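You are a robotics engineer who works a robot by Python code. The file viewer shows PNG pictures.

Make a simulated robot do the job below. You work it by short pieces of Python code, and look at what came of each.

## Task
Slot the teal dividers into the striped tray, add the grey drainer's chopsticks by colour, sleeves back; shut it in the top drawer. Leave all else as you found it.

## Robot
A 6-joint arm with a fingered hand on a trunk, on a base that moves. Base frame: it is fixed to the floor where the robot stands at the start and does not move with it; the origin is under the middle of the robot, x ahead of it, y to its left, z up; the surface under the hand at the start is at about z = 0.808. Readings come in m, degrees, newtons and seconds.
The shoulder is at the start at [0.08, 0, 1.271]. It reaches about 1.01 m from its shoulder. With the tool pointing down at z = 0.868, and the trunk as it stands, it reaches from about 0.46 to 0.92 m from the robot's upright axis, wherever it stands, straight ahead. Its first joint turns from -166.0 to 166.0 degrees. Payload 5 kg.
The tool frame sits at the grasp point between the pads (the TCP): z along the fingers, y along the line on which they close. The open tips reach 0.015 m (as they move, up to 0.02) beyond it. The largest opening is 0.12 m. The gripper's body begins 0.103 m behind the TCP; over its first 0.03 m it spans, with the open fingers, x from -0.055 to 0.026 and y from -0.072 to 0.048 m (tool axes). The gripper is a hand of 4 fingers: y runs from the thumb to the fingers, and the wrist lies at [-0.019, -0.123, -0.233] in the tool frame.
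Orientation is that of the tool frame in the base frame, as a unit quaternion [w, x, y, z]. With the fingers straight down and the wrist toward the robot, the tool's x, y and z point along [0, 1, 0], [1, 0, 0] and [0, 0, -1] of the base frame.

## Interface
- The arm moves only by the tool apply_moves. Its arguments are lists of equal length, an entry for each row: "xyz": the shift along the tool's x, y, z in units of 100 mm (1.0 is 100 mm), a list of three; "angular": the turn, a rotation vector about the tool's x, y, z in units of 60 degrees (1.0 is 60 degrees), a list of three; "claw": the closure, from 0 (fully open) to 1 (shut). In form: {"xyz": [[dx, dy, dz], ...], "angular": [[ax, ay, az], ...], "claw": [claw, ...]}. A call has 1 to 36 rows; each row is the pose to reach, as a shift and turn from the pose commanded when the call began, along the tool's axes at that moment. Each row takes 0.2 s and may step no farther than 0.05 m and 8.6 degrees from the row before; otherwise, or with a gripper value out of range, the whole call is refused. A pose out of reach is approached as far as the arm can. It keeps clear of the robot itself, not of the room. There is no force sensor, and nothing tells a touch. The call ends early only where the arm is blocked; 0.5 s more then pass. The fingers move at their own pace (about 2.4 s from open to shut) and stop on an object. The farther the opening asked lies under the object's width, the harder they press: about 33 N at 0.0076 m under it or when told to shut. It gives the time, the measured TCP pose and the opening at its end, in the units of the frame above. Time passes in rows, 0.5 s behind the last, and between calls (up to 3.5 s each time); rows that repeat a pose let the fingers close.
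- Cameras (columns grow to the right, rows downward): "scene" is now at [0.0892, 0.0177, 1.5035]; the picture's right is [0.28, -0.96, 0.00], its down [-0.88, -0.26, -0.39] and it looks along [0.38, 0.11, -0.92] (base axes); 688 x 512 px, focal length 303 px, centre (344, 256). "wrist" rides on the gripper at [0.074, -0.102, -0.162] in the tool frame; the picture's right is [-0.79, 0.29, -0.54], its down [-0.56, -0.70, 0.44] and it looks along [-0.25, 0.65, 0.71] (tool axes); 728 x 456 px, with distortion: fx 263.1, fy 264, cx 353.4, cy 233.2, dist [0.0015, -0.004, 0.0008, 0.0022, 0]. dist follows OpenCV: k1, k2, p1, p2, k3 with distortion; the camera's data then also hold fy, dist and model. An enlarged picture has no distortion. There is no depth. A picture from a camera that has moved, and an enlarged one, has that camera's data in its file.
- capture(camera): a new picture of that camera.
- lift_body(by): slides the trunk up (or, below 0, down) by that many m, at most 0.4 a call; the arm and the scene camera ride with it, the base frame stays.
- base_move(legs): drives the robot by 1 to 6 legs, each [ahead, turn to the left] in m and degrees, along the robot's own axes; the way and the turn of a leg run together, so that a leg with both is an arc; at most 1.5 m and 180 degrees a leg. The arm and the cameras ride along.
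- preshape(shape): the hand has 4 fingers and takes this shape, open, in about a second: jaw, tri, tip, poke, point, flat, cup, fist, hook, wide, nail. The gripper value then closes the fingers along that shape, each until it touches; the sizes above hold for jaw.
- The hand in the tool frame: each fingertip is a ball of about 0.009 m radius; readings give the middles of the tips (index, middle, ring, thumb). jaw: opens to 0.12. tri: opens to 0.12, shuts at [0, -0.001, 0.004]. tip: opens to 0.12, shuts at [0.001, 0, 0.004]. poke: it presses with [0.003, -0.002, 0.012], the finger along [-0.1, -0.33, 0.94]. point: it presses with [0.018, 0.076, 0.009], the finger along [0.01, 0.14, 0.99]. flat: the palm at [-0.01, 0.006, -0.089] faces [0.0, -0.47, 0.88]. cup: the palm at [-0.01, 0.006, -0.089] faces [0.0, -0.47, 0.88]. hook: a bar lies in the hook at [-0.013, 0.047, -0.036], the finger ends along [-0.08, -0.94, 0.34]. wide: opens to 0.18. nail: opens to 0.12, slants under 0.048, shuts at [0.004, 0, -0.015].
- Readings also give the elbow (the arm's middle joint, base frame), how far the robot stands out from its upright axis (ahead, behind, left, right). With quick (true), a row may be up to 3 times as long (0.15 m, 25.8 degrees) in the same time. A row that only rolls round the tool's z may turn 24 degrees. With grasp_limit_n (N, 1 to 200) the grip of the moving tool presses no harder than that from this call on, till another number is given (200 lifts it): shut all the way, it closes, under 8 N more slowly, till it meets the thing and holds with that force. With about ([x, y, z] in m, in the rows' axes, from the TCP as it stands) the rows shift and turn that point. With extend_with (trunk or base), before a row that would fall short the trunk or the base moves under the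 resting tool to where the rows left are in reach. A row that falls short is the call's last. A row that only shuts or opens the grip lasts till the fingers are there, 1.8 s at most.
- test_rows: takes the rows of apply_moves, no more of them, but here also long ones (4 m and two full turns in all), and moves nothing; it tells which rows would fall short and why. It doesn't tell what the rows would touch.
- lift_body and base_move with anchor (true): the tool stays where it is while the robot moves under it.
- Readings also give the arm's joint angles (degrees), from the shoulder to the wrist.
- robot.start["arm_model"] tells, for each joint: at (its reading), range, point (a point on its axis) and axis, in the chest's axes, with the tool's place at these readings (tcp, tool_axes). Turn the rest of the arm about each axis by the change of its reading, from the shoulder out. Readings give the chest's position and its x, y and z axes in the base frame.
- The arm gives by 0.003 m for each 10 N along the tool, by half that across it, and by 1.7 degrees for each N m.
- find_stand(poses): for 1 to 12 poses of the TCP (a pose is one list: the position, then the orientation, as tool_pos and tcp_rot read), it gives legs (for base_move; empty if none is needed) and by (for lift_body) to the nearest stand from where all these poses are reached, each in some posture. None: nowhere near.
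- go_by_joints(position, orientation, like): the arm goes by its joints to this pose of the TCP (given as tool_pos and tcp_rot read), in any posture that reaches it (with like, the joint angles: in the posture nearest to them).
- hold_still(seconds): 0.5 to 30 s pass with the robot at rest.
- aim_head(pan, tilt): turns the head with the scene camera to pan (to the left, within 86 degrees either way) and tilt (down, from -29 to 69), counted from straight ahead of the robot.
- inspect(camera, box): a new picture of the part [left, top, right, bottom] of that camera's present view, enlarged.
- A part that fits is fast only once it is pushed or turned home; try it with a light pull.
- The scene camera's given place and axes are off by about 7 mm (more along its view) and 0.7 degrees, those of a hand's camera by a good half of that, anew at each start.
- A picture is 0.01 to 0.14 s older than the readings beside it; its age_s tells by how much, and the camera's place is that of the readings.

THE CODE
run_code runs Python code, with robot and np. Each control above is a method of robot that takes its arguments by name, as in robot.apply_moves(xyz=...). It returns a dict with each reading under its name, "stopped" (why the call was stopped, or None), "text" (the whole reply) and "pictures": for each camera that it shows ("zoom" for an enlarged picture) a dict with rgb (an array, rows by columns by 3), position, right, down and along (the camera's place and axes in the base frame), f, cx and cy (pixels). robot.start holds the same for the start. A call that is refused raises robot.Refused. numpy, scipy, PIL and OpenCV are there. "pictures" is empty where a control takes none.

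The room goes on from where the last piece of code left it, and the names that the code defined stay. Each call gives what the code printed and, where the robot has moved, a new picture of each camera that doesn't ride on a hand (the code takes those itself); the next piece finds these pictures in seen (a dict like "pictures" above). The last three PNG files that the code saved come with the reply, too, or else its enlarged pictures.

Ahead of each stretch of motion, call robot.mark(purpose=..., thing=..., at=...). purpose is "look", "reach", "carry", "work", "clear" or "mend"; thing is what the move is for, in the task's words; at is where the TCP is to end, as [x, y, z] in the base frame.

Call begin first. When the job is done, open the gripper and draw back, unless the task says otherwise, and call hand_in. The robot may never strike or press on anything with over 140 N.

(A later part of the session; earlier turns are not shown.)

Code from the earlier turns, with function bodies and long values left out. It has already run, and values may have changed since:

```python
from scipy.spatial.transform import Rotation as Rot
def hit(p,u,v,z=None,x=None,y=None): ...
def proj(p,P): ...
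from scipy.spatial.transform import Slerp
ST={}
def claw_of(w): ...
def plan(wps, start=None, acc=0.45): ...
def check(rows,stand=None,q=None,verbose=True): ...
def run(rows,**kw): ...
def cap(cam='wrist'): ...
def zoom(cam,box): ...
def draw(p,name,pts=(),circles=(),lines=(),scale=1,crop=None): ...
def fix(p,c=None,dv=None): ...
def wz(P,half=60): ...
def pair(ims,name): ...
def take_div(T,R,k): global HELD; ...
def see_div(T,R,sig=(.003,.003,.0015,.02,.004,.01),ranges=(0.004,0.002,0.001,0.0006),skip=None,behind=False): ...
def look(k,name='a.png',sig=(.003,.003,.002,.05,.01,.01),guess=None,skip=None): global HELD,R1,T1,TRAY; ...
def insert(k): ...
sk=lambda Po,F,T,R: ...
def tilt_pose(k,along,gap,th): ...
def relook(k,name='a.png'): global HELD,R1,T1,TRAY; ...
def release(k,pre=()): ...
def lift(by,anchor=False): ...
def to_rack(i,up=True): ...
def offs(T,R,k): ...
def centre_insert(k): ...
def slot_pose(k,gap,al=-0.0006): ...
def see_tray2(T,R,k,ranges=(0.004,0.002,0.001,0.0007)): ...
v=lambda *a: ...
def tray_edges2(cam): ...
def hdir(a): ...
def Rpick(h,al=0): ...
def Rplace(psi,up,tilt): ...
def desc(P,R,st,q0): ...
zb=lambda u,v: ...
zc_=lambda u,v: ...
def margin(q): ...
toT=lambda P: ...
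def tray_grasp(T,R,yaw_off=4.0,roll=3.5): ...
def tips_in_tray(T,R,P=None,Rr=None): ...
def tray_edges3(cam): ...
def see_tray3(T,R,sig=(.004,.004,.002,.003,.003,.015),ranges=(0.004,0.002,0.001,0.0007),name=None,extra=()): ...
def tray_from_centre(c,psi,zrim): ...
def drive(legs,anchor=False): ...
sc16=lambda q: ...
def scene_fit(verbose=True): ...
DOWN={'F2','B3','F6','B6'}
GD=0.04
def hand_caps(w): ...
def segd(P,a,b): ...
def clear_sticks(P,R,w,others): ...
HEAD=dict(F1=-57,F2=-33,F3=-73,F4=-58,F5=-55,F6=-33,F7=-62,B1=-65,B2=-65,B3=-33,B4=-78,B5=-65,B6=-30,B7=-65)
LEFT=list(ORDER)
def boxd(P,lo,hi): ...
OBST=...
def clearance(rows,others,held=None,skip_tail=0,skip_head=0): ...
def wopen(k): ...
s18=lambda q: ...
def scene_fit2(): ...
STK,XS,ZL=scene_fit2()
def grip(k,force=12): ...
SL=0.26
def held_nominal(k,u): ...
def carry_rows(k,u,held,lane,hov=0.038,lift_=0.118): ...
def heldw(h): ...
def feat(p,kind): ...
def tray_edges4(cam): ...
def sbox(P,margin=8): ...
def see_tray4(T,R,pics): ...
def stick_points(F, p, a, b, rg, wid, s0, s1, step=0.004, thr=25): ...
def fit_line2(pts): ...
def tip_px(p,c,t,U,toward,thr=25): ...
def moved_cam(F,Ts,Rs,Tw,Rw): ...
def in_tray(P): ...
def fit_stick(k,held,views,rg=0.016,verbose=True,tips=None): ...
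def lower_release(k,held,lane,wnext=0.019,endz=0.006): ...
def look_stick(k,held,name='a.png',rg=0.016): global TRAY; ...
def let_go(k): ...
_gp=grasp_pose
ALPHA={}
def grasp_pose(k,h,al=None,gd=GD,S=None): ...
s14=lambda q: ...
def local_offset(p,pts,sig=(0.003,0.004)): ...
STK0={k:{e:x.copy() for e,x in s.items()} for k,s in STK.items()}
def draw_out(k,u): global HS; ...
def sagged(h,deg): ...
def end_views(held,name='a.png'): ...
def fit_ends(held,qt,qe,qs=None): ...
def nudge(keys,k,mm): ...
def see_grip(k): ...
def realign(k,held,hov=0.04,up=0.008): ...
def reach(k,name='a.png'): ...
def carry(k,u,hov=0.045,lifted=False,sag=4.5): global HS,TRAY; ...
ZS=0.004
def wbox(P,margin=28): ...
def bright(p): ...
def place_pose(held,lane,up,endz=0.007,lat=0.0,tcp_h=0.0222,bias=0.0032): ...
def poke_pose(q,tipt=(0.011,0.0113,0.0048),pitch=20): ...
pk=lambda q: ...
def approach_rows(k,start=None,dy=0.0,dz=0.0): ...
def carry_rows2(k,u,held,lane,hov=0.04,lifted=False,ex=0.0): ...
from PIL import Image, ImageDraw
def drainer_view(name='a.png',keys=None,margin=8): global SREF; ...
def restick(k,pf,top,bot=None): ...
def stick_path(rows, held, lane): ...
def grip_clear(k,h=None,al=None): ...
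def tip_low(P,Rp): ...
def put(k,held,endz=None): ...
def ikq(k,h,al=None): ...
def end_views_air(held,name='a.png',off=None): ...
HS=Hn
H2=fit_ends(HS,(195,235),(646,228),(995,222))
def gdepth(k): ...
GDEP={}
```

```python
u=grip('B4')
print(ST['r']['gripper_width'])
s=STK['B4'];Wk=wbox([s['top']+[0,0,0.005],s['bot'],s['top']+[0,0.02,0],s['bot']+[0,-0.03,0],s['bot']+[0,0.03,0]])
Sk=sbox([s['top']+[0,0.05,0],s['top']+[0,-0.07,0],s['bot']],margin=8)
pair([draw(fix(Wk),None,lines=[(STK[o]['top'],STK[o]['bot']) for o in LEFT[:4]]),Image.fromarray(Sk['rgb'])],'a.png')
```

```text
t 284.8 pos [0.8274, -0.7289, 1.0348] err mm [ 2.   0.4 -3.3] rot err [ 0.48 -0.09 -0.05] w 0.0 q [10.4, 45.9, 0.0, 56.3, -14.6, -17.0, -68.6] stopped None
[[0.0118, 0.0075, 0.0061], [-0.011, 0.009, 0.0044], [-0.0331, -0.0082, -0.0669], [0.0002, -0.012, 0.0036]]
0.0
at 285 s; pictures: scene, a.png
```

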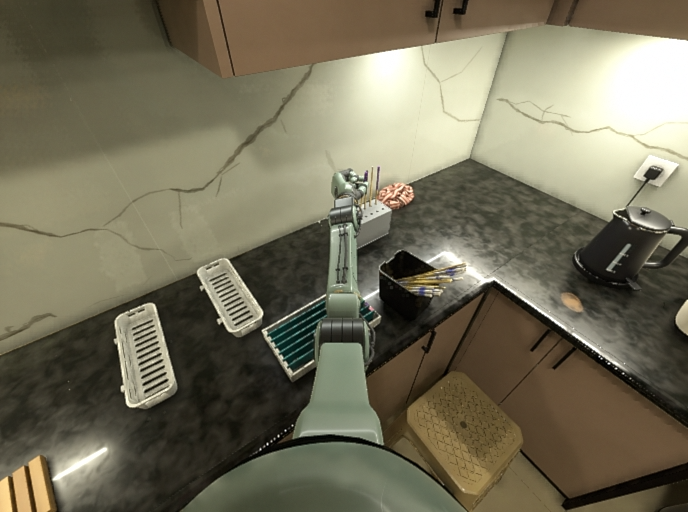

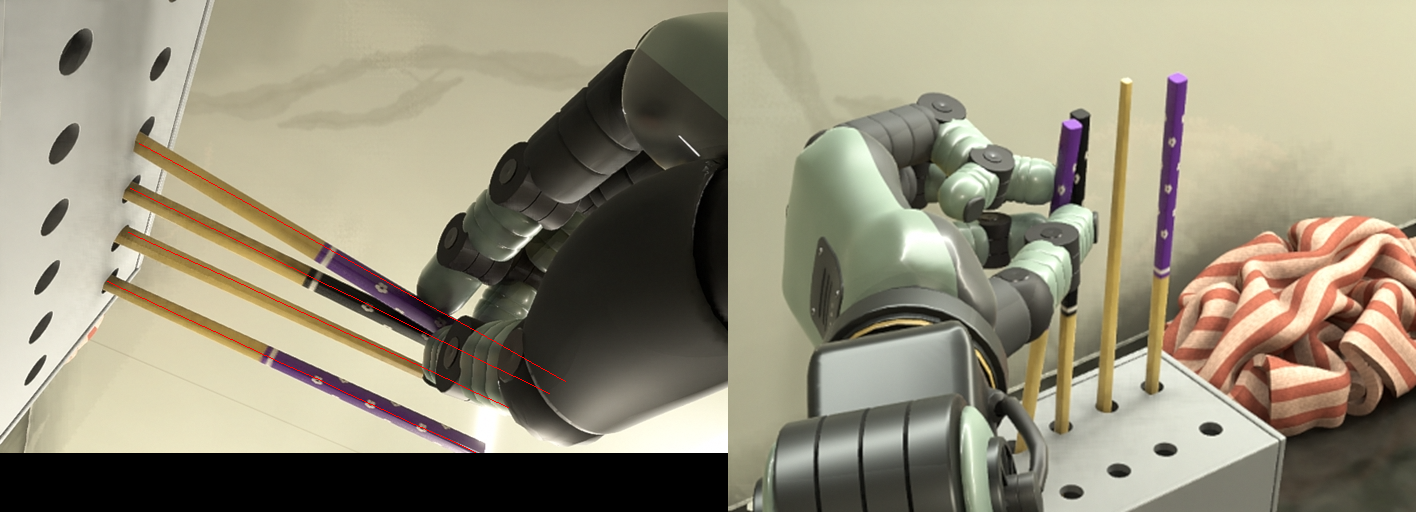

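```python
H2=carry('B4',u,hov=0.053,sag=4.5)
PD=drainer_view('b.png')
```

```text
rows 19 ikerr 0.0000 maxstep [ 2.  5. 10.  5. 12.  5.] q4min 56 q6 -111..-17 {'hand-sticks': 0}
t 289.1 pos [0.5496, -0.466, 0.9149] err mm [ 0.2 -2.  -2.3] rot err [0.17 0.08 0.09] w 0.0 q [24.8, 22.6, 0.0, 111.6, 29.7, -107.1, -35.5] stopped None
[[0.0107, 0.0038, 0.0036], [-0.0108, 0.005, 0.0026], [-0.0323, -0.0048, -0.0778], [-0.0012, -0.0067, 0.0025]]
tray [ 0.4981 -0.2299  0.8413] [  0.06  -0.28 -91.42] n 684 inl 0.98 med 0.209 d [-2.4  1.8  0.1  0.1 -0.3 -0.1]
tray [ 0.4966 -0.2326  0.8414] [ -0.47  -0.17 -91.39] n 626 inl 0.96 med 0.148 d [ 0.3  0.4 -0.8 -0.5 -0.2 -0.1]
few points 0 0
few points 1 0
stick: dy 0.0 dz 0.0 yaw 0.0 pitch 0.0 slide 0.0 sd end mm [ 5.4 12.9] cost 0.0 n [] | grip end [272.5  57.2  77.6] free end [16.4 56.6 32.5]
Traceback (most recent call last):
  File "code150", line 1, in <module>
    H2=carry('B4',u,hov=0.053,sag=4.5)
  File "code81", line 20, in look_stick
    if name: pair(ims[:2] if k not in DOWN else ims[::-1][:2],name)
             ~~~~^^^^^^^^^^^^^^^^^^^^^^^^^^^^^^^^^^^^^^^^^^^^^^^^^^
  File "code21", line 18, in pair
    M=Image.new('RGB',(sum(i.width for i in ims),max(i.height for i in ims)));x=0
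                                                 ~~~^^^^^^^^^^^^^^^^^^^^^^^
ValueError: max() iterable argument is empty
at 289 s; pictures: scene, 695_zoom.png, 696_zoom.png, 697_zoom.png
```

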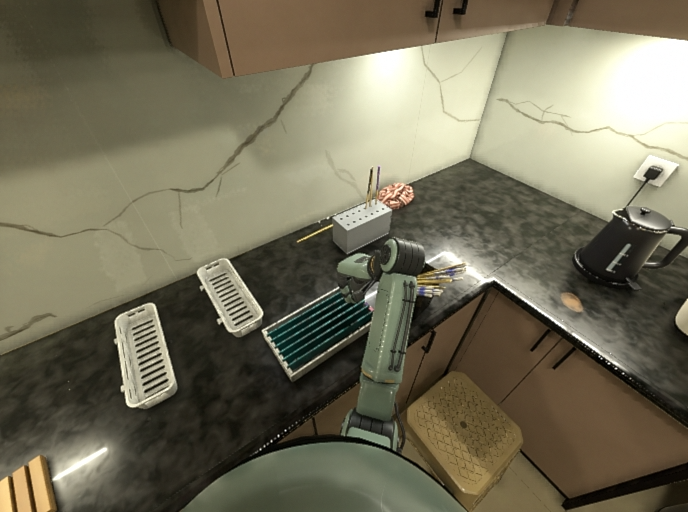

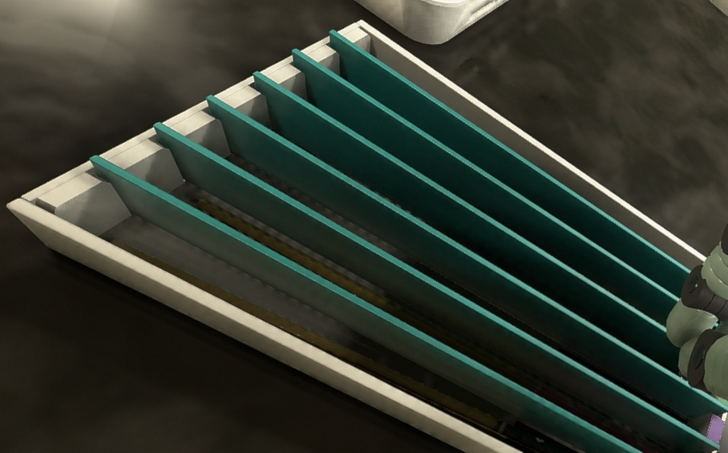

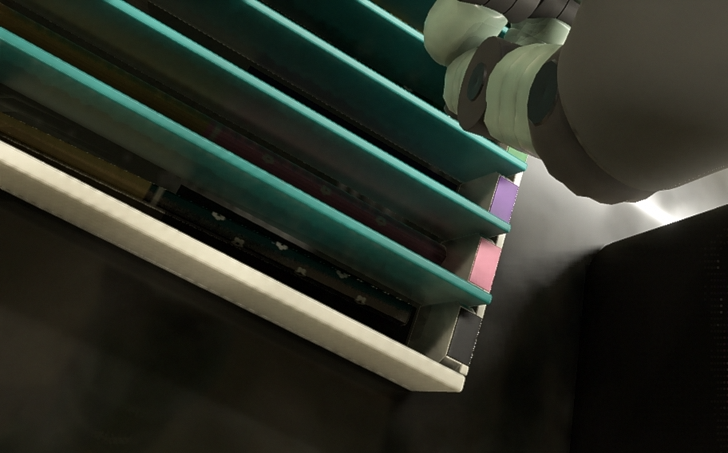

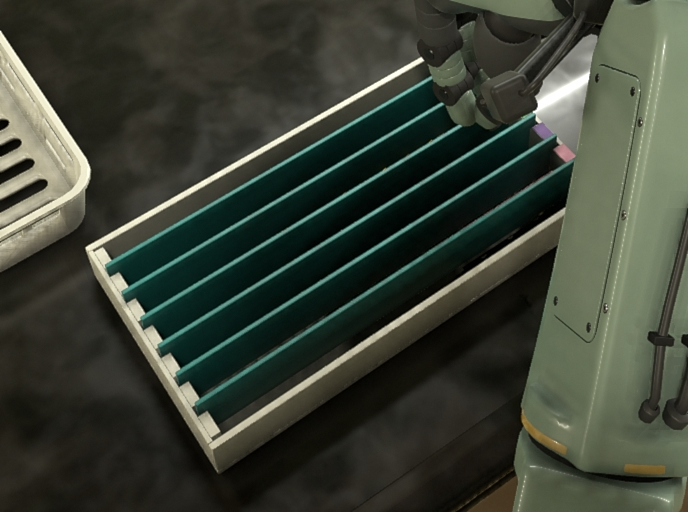

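```python
SREF=cap('scene');SREF['cam']='s'
Z=zoom('scene',[285,155,425,259]);Z['cam']='s'
Image.fromarray(Z['rgb']).resize((1376,1024),Image.LANCZOS).save('a.png')
ZA=fix(Z)
LEFT[:]=['B5','B6','B7']
PD=drainer_view('b.png')
p=cap('wrist');Image.fromarray(p['rgb']).resize((1456,912)).save('c.png')
```

```text
B5 top [600.9 224.9]; B5 bot [566.  880.7]; B6 top [705.6 152.8]; B6 bot [660.7 834.9]; B7 top [812.5 145.9]; B7 bot [760.8 795.8]; (1376, 1024)
at 289 s; pictures: a.png, b.png, c.png
```

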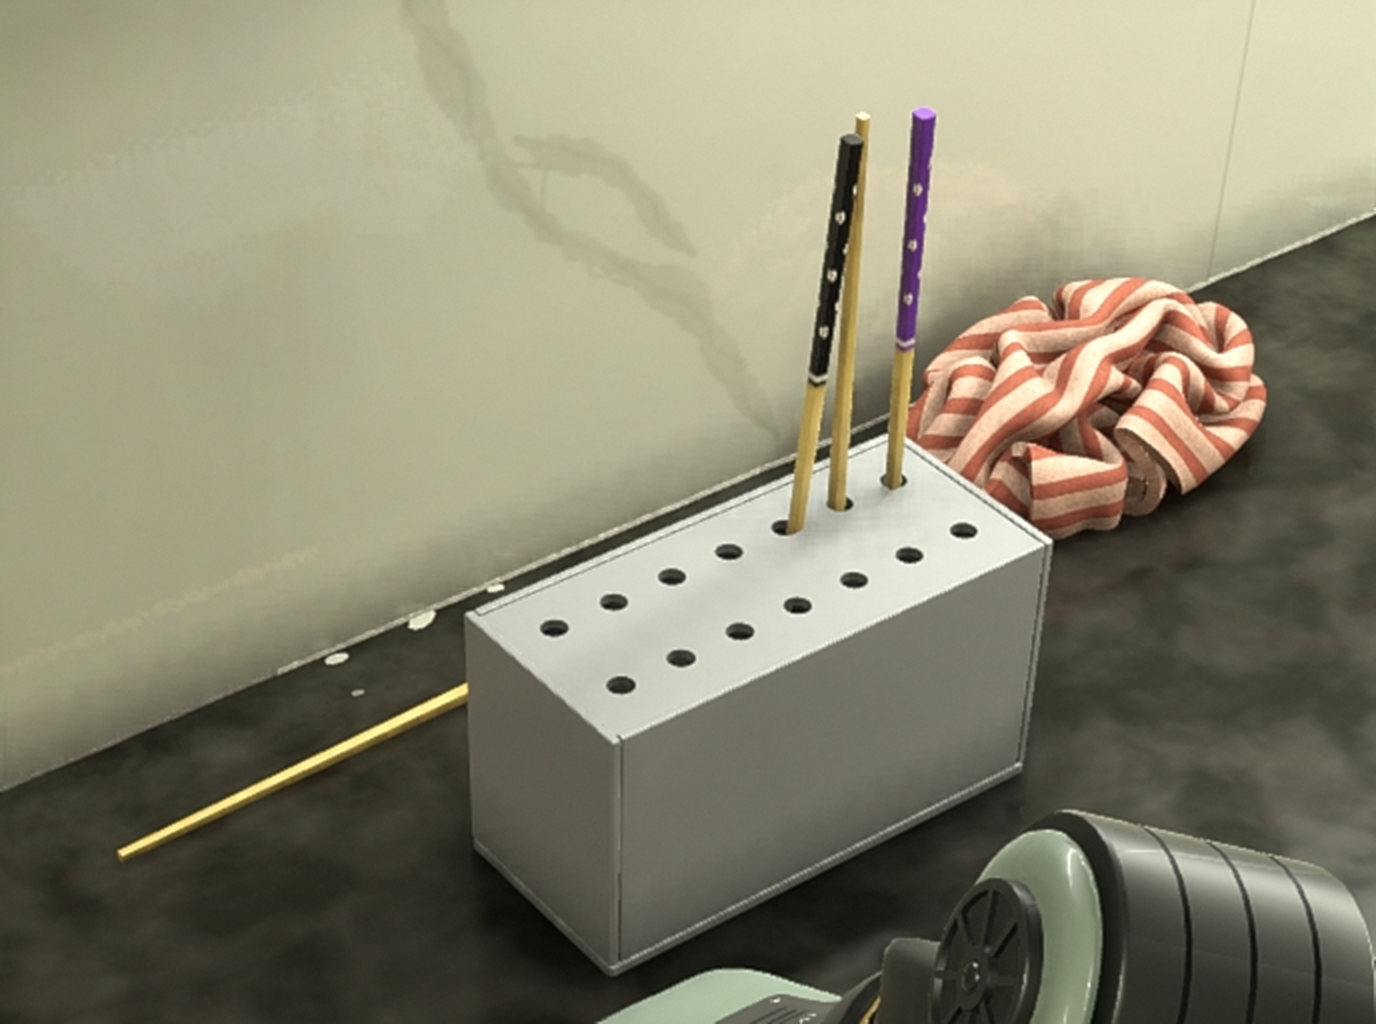

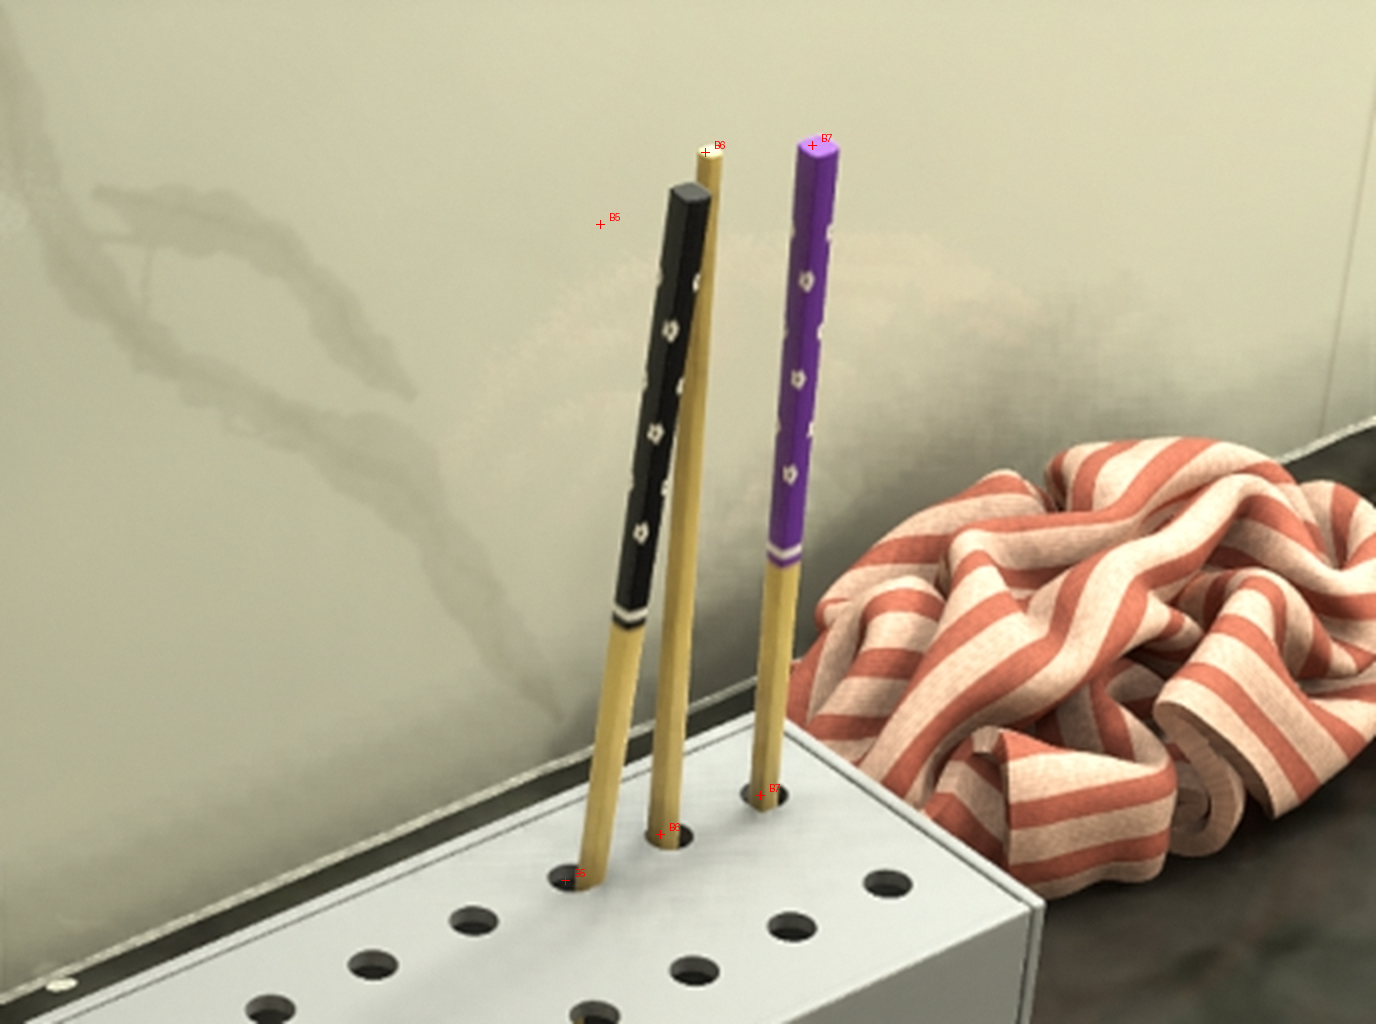

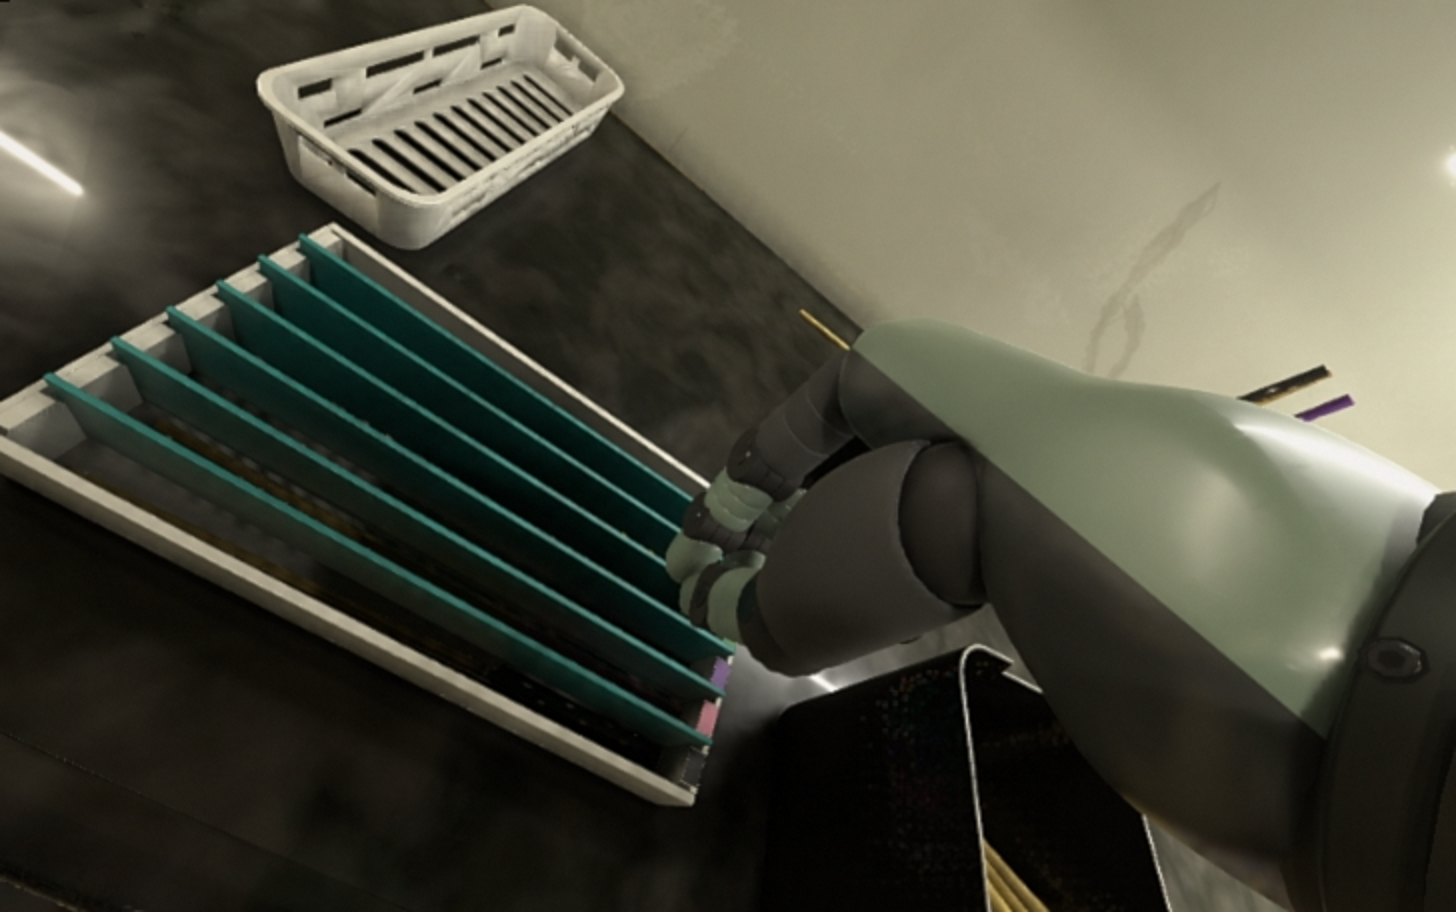

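```python
def H2x(pf,u,v,z): return np.array(hit(pf,(u-0.5)/2,(v-0.5)/2,z=z))
zt=0.808
tip=H2x(ZA,121,856,zt+0.0025);mid=H2x(ZA,467,692,zt+0.0032);dF=(mid-tip)/np.linalg.norm(mid-tip)
print('tip',tip,'mid',mid,np.linalg.norm(mid-tip),'dir',np.degrees(np.arctan2(dF[1],dF[0])),'end',tip+dF*SL)
for uv in ((0,790),(280,672),(820,444),(1376,212)): print('wall',H2x(ZA,*uv,zt))
for uv in ((474,852),(615,975),(1022,768)): print('drainer base',H2x(ZA,*uv,zt))
for uv in ((467,616),(620,742),(1052,541),(888,434)): print('drainer top',H2x(ZA,*uv,0.9223))
print(OBST); print(ST['stand'], ST['r']['trunk travel left (down, up)'])
```

```text
tip [ 0.9418 -0.5209  0.8105] mid [ 0.9406 -0.6837  0.8112] 0.16280463823565827 dir -90.40694629492928 end [ 0.9399 -0.7809  0.8116]
wall [ 1.007  -0.5053  0.808 ]
wall [ 1.0017 -0.6334  0.808 ]
wall [ 0.9903 -0.917   0.808 ]
wall [ 0.9741 -1.2708  0.808 ]
drainer base [ 0.8631 -0.6299  0.808 ]
drainer base [ 0.7766 -0.6301  0.808 ]
drainer base [ 0.7703 -0.8301  0.808 ]
drainer top [ 0.8604 -0.6285  0.9223]
drainer top [ 0.7718 -0.6275  0.9223]
drainer top [ 0.765  -0.8241  0.9223]
drainer top [ 0.8539 -0.8238  0.9223]
{'drainer': ([0.764, -0.83, 0.8], [0.862, -0.626, 0.919]), 'cup': ([0.425, -0.72, 0.8], [0.58, -0.58, 0.944]), 'cupsticks': ([0.36, -0.77, 0.9], [0.425, -0.57, 1.02]), 'basket': ([0.683, -0.275, 0.8], [0.97, -0.15, 0.858]), 'counter': ([0.395, -1.2, 0.7], [1.1, 1.0, 0.808]), 'wall': ([0.95, -1.5, 0.8], [1.2, -0.3, 1.6]), 'cupsticks2': ([0.42, -0.75, 0.9], [0.465, -0.58, 0.985])}
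(0.0755, -0.078, -27.977102475182917, 1.2992) [-0.578, 0.262]
at 289 s; pictures: none, as the robot has not moved
```

```python
print('ZS',ZS)
FALL=(tip.copy(),dF.copy())
restick('B5',PD,(689-4.5,191),(592-4.5,880))
for k in LEFT: print(k,STK[k]['top'].round(4),STK[k]['bot'].round(4))
ZS0=ZS
DEEP={}
def grasp_pose(k,h,al=None,gd=GD,S=None):
    P,R,u=_gp(k,h,al=ALPHA.get(k,0) if al is None else al,gd=gd,S=S)
    return P+R[:,2]*(0.0015 if k in DOWN else 0.003),R,u
for gd in (0.04,0.055):
    GDEP['B5']=gd
    print(gd,[(h,{k:float(v) for k,v in grip_clear('B5',h).items()}) for h in (-80,-72,-65,-58,-50)])
GDEP={}
for h in (-45,-38,-30,-22): print('B6',h,grip_clear('B6',h))
for h in (-80,-72,-65,-58,-50): print('B7',h,grip_clear('B7',h))
```

```text
ZS 0.004
B5 top moved [  0.1 -20.8   0. ]
B5 bot moved [-2.6 -3.7  0. ] rel hole [-2.4 -2.7  0. ]
B5 [ 0.8245 -0.7653  1.0775] [ 0.8292 -0.7552  0.9224]
B6 [ 0.8351 -0.7774  1.0791] [ 0.8342 -0.7771  0.9239]
B7 [ 0.8225 -0.796   1.0776] [ 0.8296 -0.8042  0.9225]
0.04 [(-80, {'B6': -0.2, 'B7': 19.1}), (-72, {'B6': 1.5, 'B7': 17.5}), (-65, {'B6': 2.9, 'B7': 15.9}), (-58, {'B6': 4.3, 'B7': 13.6}), (-50, {'B6': 4.9, 'B7': 11.1})]
0.055 [(-80, {'B6': 0.8}), (-72, {'B6': 2.5, 'B7': 19.3}), (-65, {'B6': 4.0, 'B7': 17.5}), (-58, {'B6': 5.4, 'B7': 15.3}), (-50, {'B6': 4.7, 'B7': 12.8})]
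B6 -45 {'B5': np.float64(-0.6), 'B7': np.float64(-6.6)}
B6 -38 {'B5': np.float64(-2.4), 'B7': np.float64(-6.5)}
B6 -30 {'B5': np.float64(-4.2), 'B7': np.float64(-8.3)}
B6 -22 {'B5': np.float64(-6.2), 'B7': np.float64(-9.9)}
B7 -80 {'B5': np.float64(-10.5), 'B6': np.float64(-7.2)}
B7 -72 {'B5': np.float64(-9.4), 'B6': np.float64(-9.9)}
B7 -65 {'B5': np.float64(-7.7), 'B6': np.float64(-10.6)}
B7 -58 {'B5': np.float64(-9.4), 'B6': np.float64(-10.6)}
B7 -50 {'B5': np.float64(-12.1), 'B6': np.float64(-9.5)}
at 289 s; pictures: none, as the robot has not moved
```

```python
HEAD['B5']=-60
rows=approach_rows('B5');P,R,u_=grasp_pose('B5',-60,gd=0.04)
Q,e=check(rows+[(P,R,0.8),(P-u_*0.06,R,0.8),(P-u_*0.132,R,0.8)],verbose=False);print(e,Q[-3:].round(0))
assert e<0.001
reach('B5')
```

```text
1.8775995612926763e-05 [[  20.   52.    0.   46.   64.  -29. -145.]
 [  21.   54.    0.   52.   52.  -34. -132.]
 [  21.   58.    0.   57.   45.  -39. -122.]]
rows 13 ikerr 0.0000 maxstep [ 1.  3.  9.  9.  9. 14.] q4min 62 q6 -109..-33 {'hand-sticks': 26}
t 292.2 pos [0.8061, -0.7279, 1.0394] err mm [ 0.9 -0.  -4.8] rot err [ 0.37 -0.23 -0.02] w 0.0198 q [19.6, 44.0, 0.0, 62.1, 51.3, -32.9, -130.2] stopped None
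[[0.0112, 0.0183, 0.0047], [-0.0112, 0.0183, 0.0036], [-0.0331, -0.0082, -0.0647], [0.0002, -0.0194, 0.0023]]
at 292 s; pictures: scene, a.png
```

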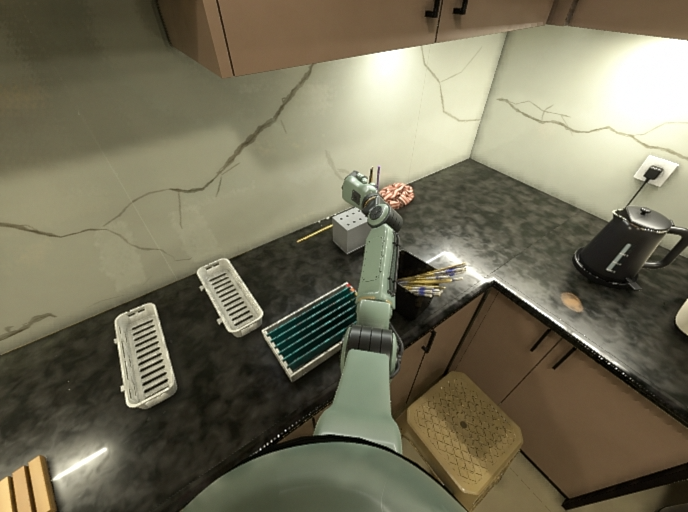

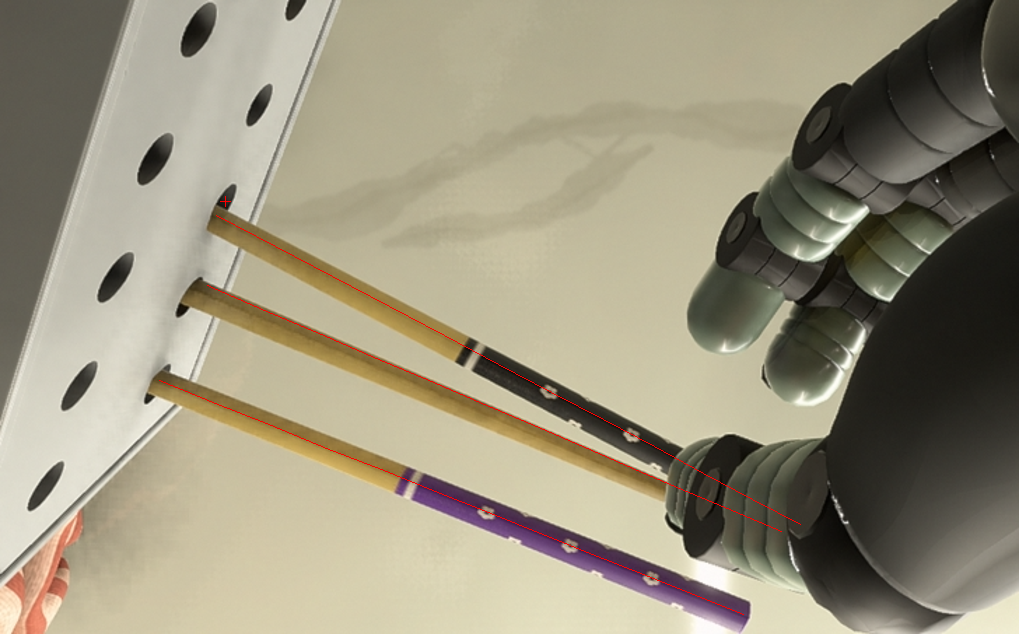

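```python
u=grip('B5')
def depth_view(k,name='a.png'):
    ft=np.array(ST['r']['fingertips']);yc=(ft[:2,1].mean()+ft[3,1])/2
    s=STK[k];uu=s['bot']-s['top'];uu/=np.linalg.norm(uu);g=ST['cp']+ST['cR']@[0,yc,0.004]
    sg=-1 if k in DOWN else 1
    Wk=wz(g+uu*0.015*sg,45)
    lines=[(g+ST['cR'][:,2]*dz-uu*0.04,g+ST['cR'][:,2]*dz+uu*0.06) for dz in (0,)]
    pts=[g+ST['cR'][:,2]*dz+uu*0.028*sg for dz in (-0.004,0,0.004)]
    Sk=sbox([s['top']+[0,0.05,0],s['top']+[0,-0.07,0],s['bot']],margin=8)
    pair([draw(bright(fix(Wk)),None,lines=lines,pts=pts),Image.fromarray(Sk['rgb'])],name);print('yc',yc)
depth_view('B5')
```

```text
t 294.8 pos [0.8269, -0.7606, 1.0316] err mm [ 1.7  1.2 -6.1] rot err [ 0.3  -0.18 -0.09] w 0.0065 q [20.2, 52.0, 0.0, 45.2, 64.6, -28.7, -145.4] stopped None
[[0.0111, 0.0086, 0.0041], [-0.0117, 0.0083, 0.004], [-0.0325, -0.0078, -0.0706], [0.0005, -0.0102, 0.0023]]
yc -0.0008750000000000008
at 295 s; pictures: scene, a.png
```

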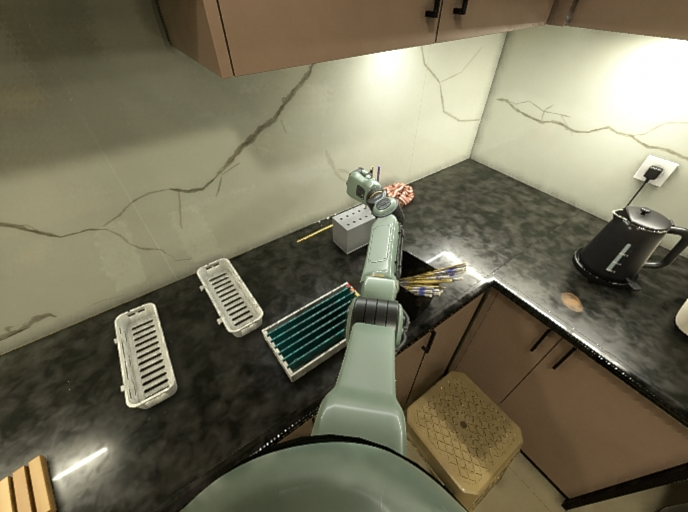

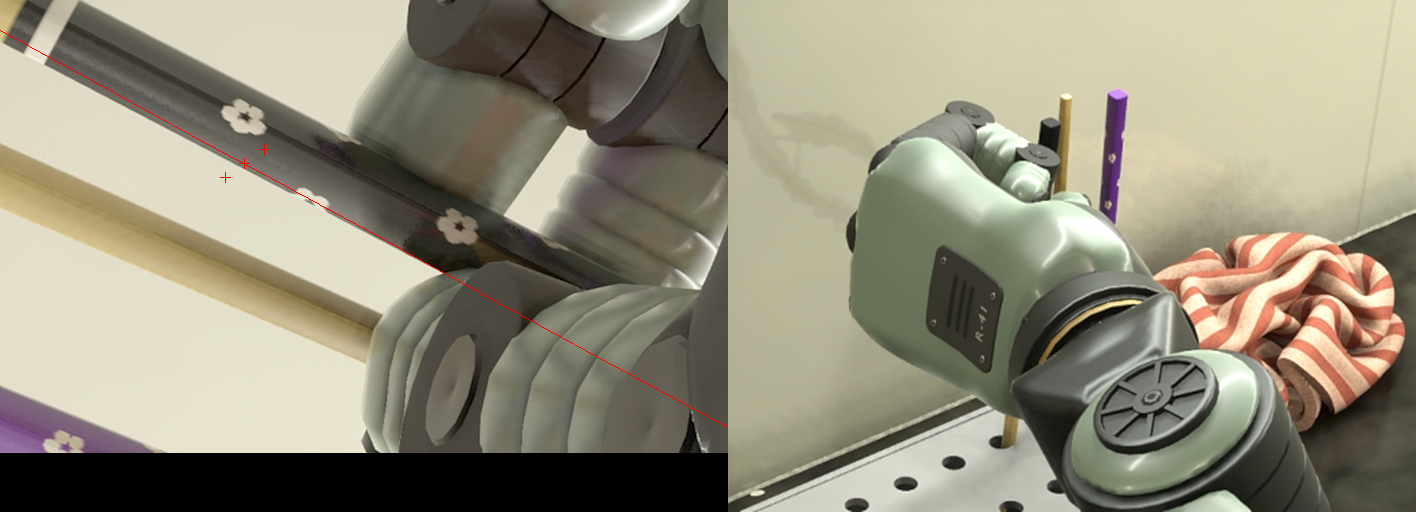

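```python
draw_out('B5',u)
print(ST['r']['fingertips'])
HS=[x+np.array([0,0,-0.0045]) for x in HS]
end_views_air(HS,name='b.png',off=np.array([0.0003,-0.0007,0.0]))
```

```text
t 296.5 pos [0.8227, -0.7712, 1.1617] err mm [ 1.4 -1.  -3.7] rot err [ 0.44 -0.08 -0.15] w 0.0 q [21.1, 57.5, 0.0, 55.8, 45.6, -38.8, -122.4] stopped None
[[0.0112, 0.0053, 0.0036], [-0.0123, 0.0034, 0.0018], [-0.0332, -0.006, -0.0764], [0.0017, -0.0057, 0.002]]
predicted [198.1884 225.4852] [609.8295 229.931 ] [997.6351 230.3692]
at 296 s; pictures: scene, a.png, b.png
```

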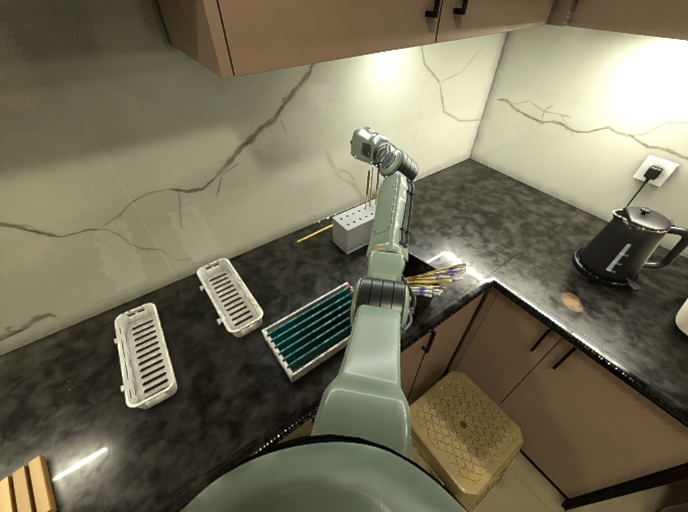

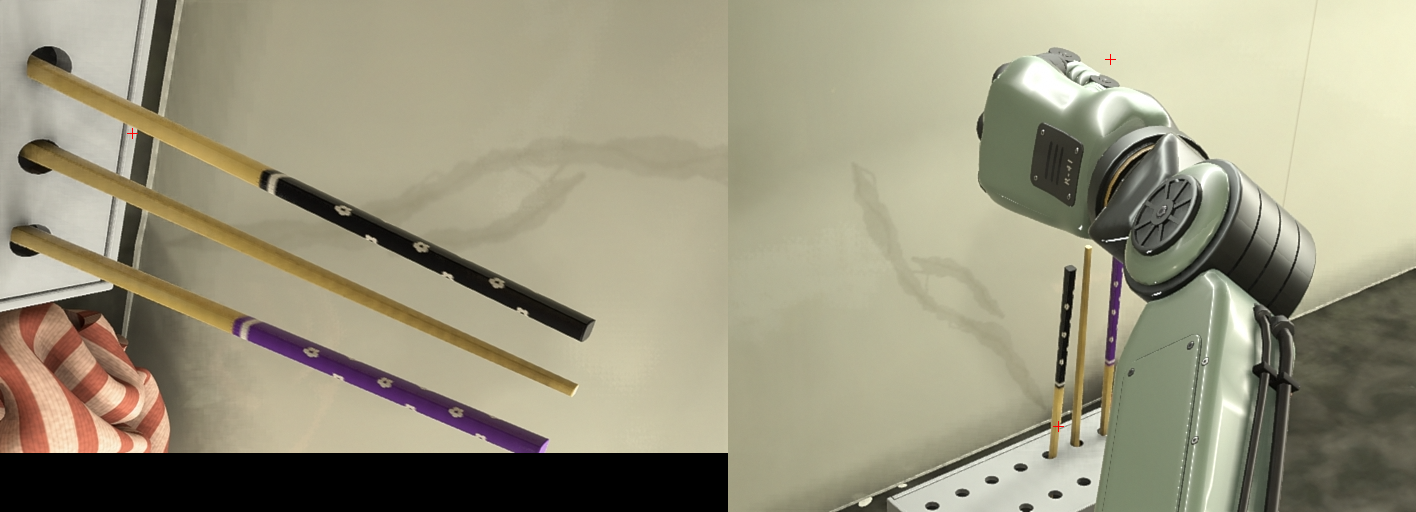

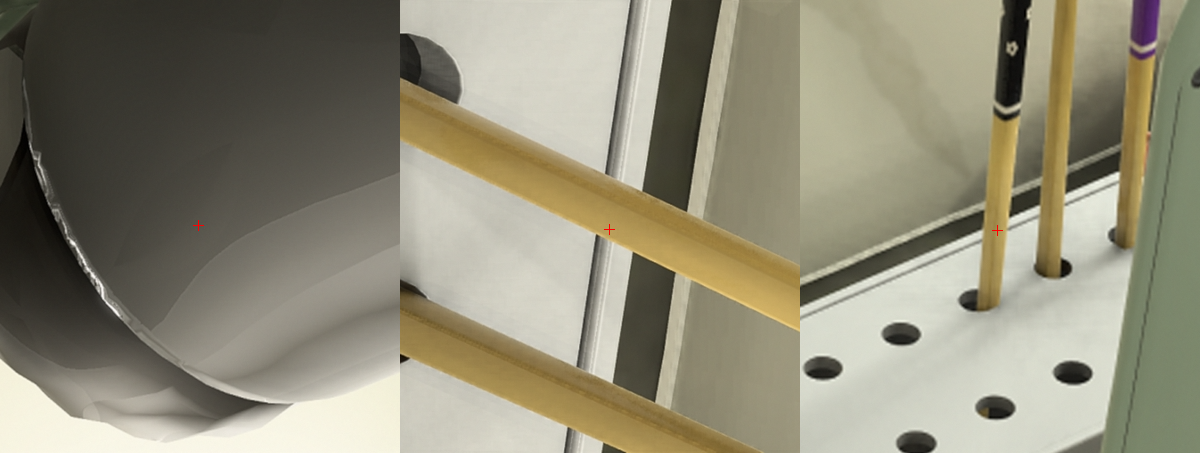

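```python
if 'B5' not in LEFT: LEFT.insert(0,'B5')
PD=drainer_view('b.png')
ims=[]
for k in ('B5','B6','B7'):
    t=STK[k]['top'];p=sbox([STK0[k]['top']+[0,0.02,0.0],STK0[k]['top']-[0,0.02,0.0]],margin=3);p['cam']='s'
    ims.append(Image.fromarray(p['rgb']).crop((144,56,544,456)))
pair(ims,'a.png')
s=STK['B6'];Wk=wbox([STK[k][e] for k in LEFT for e in ('top','bot')],margin=12);WK=fix(Wk)
draw(WK,'c.png',lines=[(STK[o]['top'],STK[o]['bot']) for o in LEFT],scale=2)
```

```text
B5 top [666.7 190.4]; B5 bot [569.7 879.6]; B6 top [687.8 152.2]; B6 bot [642.9 834.5]; B7 top [794.8 145.3]; B7 bot [743.1 795.3]; (1376, 1024)
at 296 s; pictures: b.png, a.png, c.png
```

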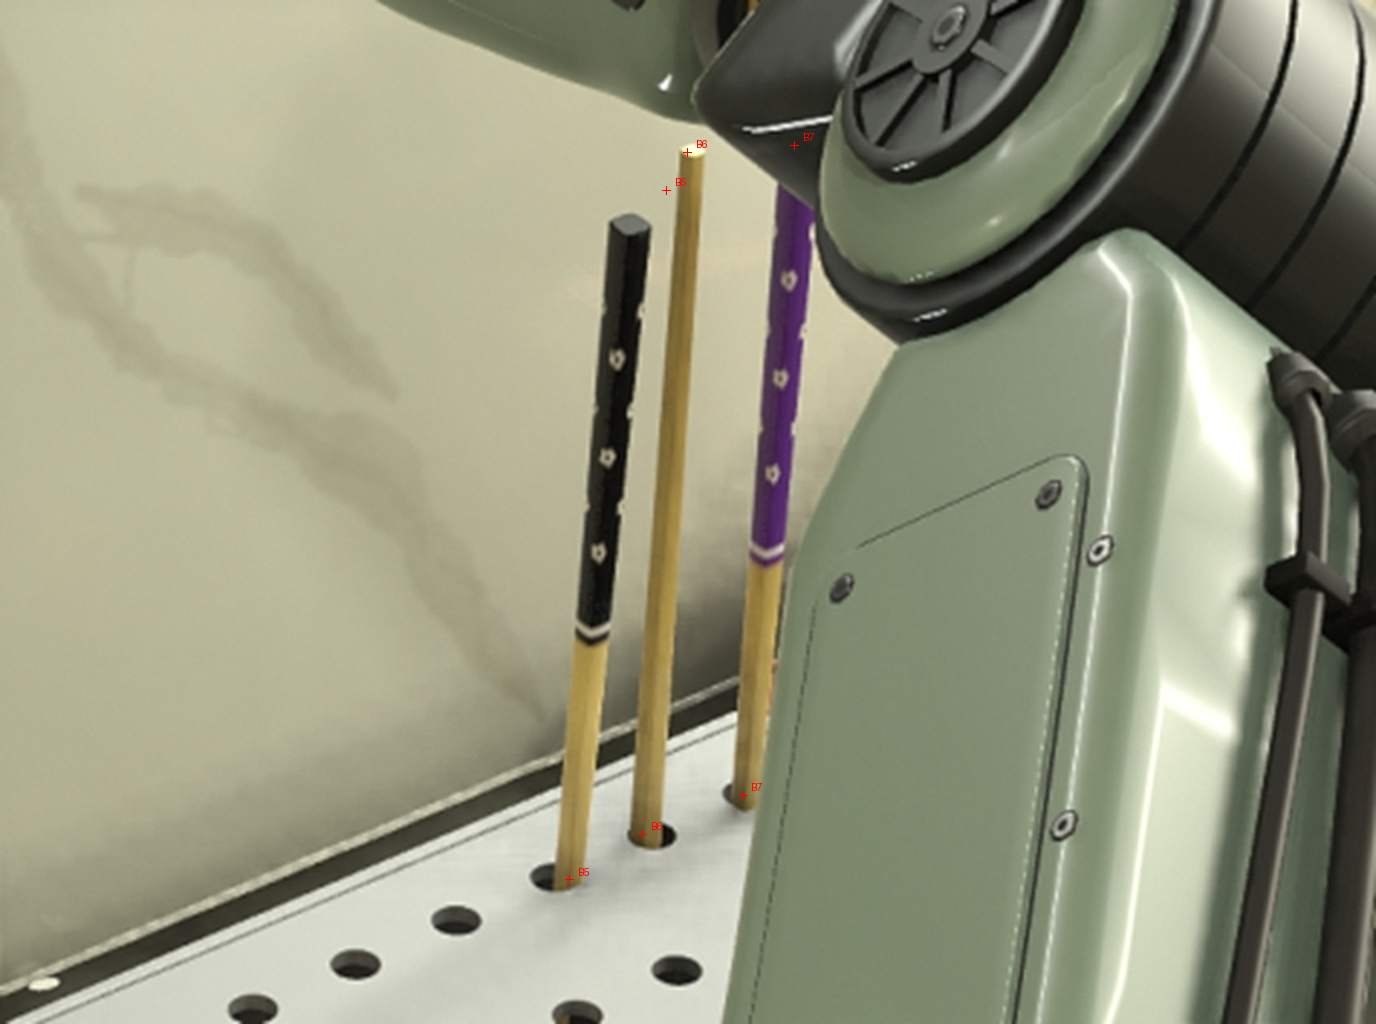

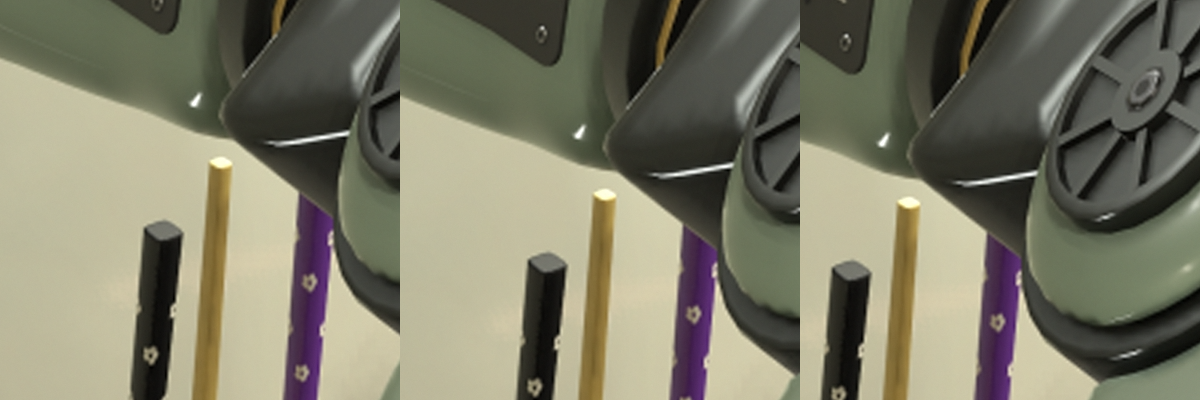

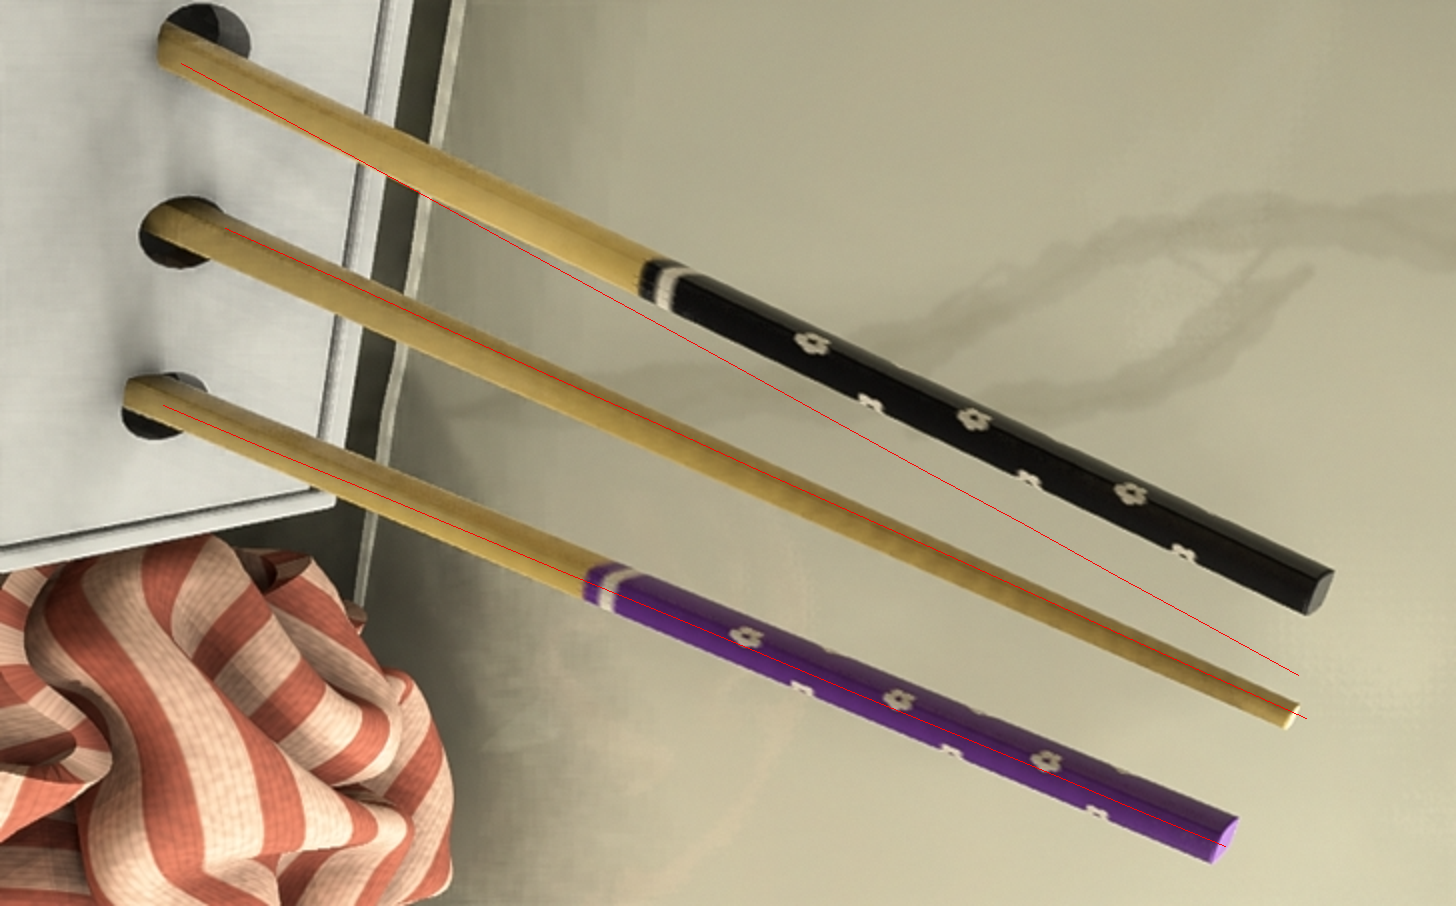

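```python
restick('B5',PD,(630-4.5,224+1),(570-4.5,880))
def wres(k,pf,top,bot,sc=2):
    for e,q in (('top',top),('bot',bot)):
        pr=np.array(proj(pf,STK[k][e])).ravel()*sc+0.5*(sc-1)
        dist=(STK[k][e]-pf['position'])@pf['along']
        print(k,e,'pred',pr.round(0),'seen',q,'mm',((np.array(q)-pr)/sc/pf['f']*dist*1000).round(1))
wres('B5',WK,(1321,592),(178,45));wres('B6',WK,(1292,716),(172,219));wres('B7',WK,(1225,840),(142,395))
def grasp_pose(k,h,al=None,gd=GD,S=None):
    P,R,u=_gp(k,h,al=ALPHA.get(k,0) if al is None else al,gd=gd,S=S)
    return P+R[:,2]*DEEP.get(k,0.0),R,u
print([(h,{k:float(v) for k,v in grip_clear('B5',h).items()}) for h in (-80,-75,-70,-65,-60)])
```

```text
B5 top moved [-5.1 14.8  0. ]
B5 bot moved [0.4 0.8 0. ] rel hole [-2.  -1.9  0. ]
B5 top pred [1322.  601.] seen (1321, 592) mm [-0.1 -1.3]
B5 bot pred [186.  57.] seen (178, 45) mm [-1.  -1.6]
B6 top pred [1306.  718.] seen (1292, 716) mm [-2.2 -0.4]
B6 bot pred [226. 228.] seen (172, 219) mm [-7.3 -1.2]
B7 top pred [1225.  846.] seen (1225, 840) mm [-0. -1.]
B7 bot pred [163. 406.] seen (142, 395) mm [-2.9 -1.5]
[(-80, {'B6': 14.8}), (-75, {'B6': 15.7}), (-70, {'B6': 16.7}), (-65, {'B6': 17.7}), (-60, {'B6': 18.6})]
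at 296 s; pictures: none, as the robot has not moved
```

```python
HEAD['B5']=-73
P,R,u=grasp_pose('B5',-73,gd=0.04);w=claw_of(0.019)
sl=Slerp([0,1],Rot.from_matrix([ST['cR'],R]))
pre=P-R[:,2]*0.03
rows=plan([(pre-u*0.065,sl(0.6).as_matrix(),w,0.8),(pre,R,w,0.7)])
out,e=clearance(rows,LEFT)
Q,e=check(rows+[(P,R,0.8),(P-u*0.06,R,0.8),(P-u*0.132,R,0.8)],verbose=False);print(e,Q[-4:].round(0))
assert out['hand-sticks']>0.008 and e<0.001
robot.mark(purpose='mend',thing='black chopstick',at=list(P))
r=run(rows);print(r['fingertips'])
s=STK['B5'];Wk=wbox([s['top']+[0,0,0.005],s['bot'],s['top']+[0,0.02,0],s['bot']+[0,-0.03,0],s['bot']+[0,0.03,0]])
_=draw(fix(Wk),'a.png',lines=[(STK[o]['top'],STK[o]['bot']) for o in LEFT[:4]],pts=[STK['B5']['hole']],scale=2)
```

```text
rows 6 ikerr 0.0000 maxstep [2. 6. 7. 7. 6. 6.] q4min 55 q6 -38..-17 {'hand-sticks': 21}
8.432263760946859e-06 [[  13.   41.    0.   64.   18.  -18. -102.]
 [  15.   46.    0.   54.   30.  -14. -114.]
 [  15.   47.    0.   62.   18.  -22. -102.]
 [  15.   50.    0.   69.   14.  -32.  -97.]]
t 298.2 pos [0.8123, -0.7188, 1.035] err mm [ 0.3  0.3 -5.3] rot err [0.32 0.01 0.27] w 0.0199 q [13.3, 41.2, 0.0, 63.5, 19.5, -17.6, -103.3] stopped None
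[[0.011, 0.0181, 0.0053], [-0.0106, 0.0184, 0.004], [-0.0329, -0.0081, -0.0646], [0.0001, -0.0191, 0.0027]]
at 298 s; pictures: scene, a.png
```

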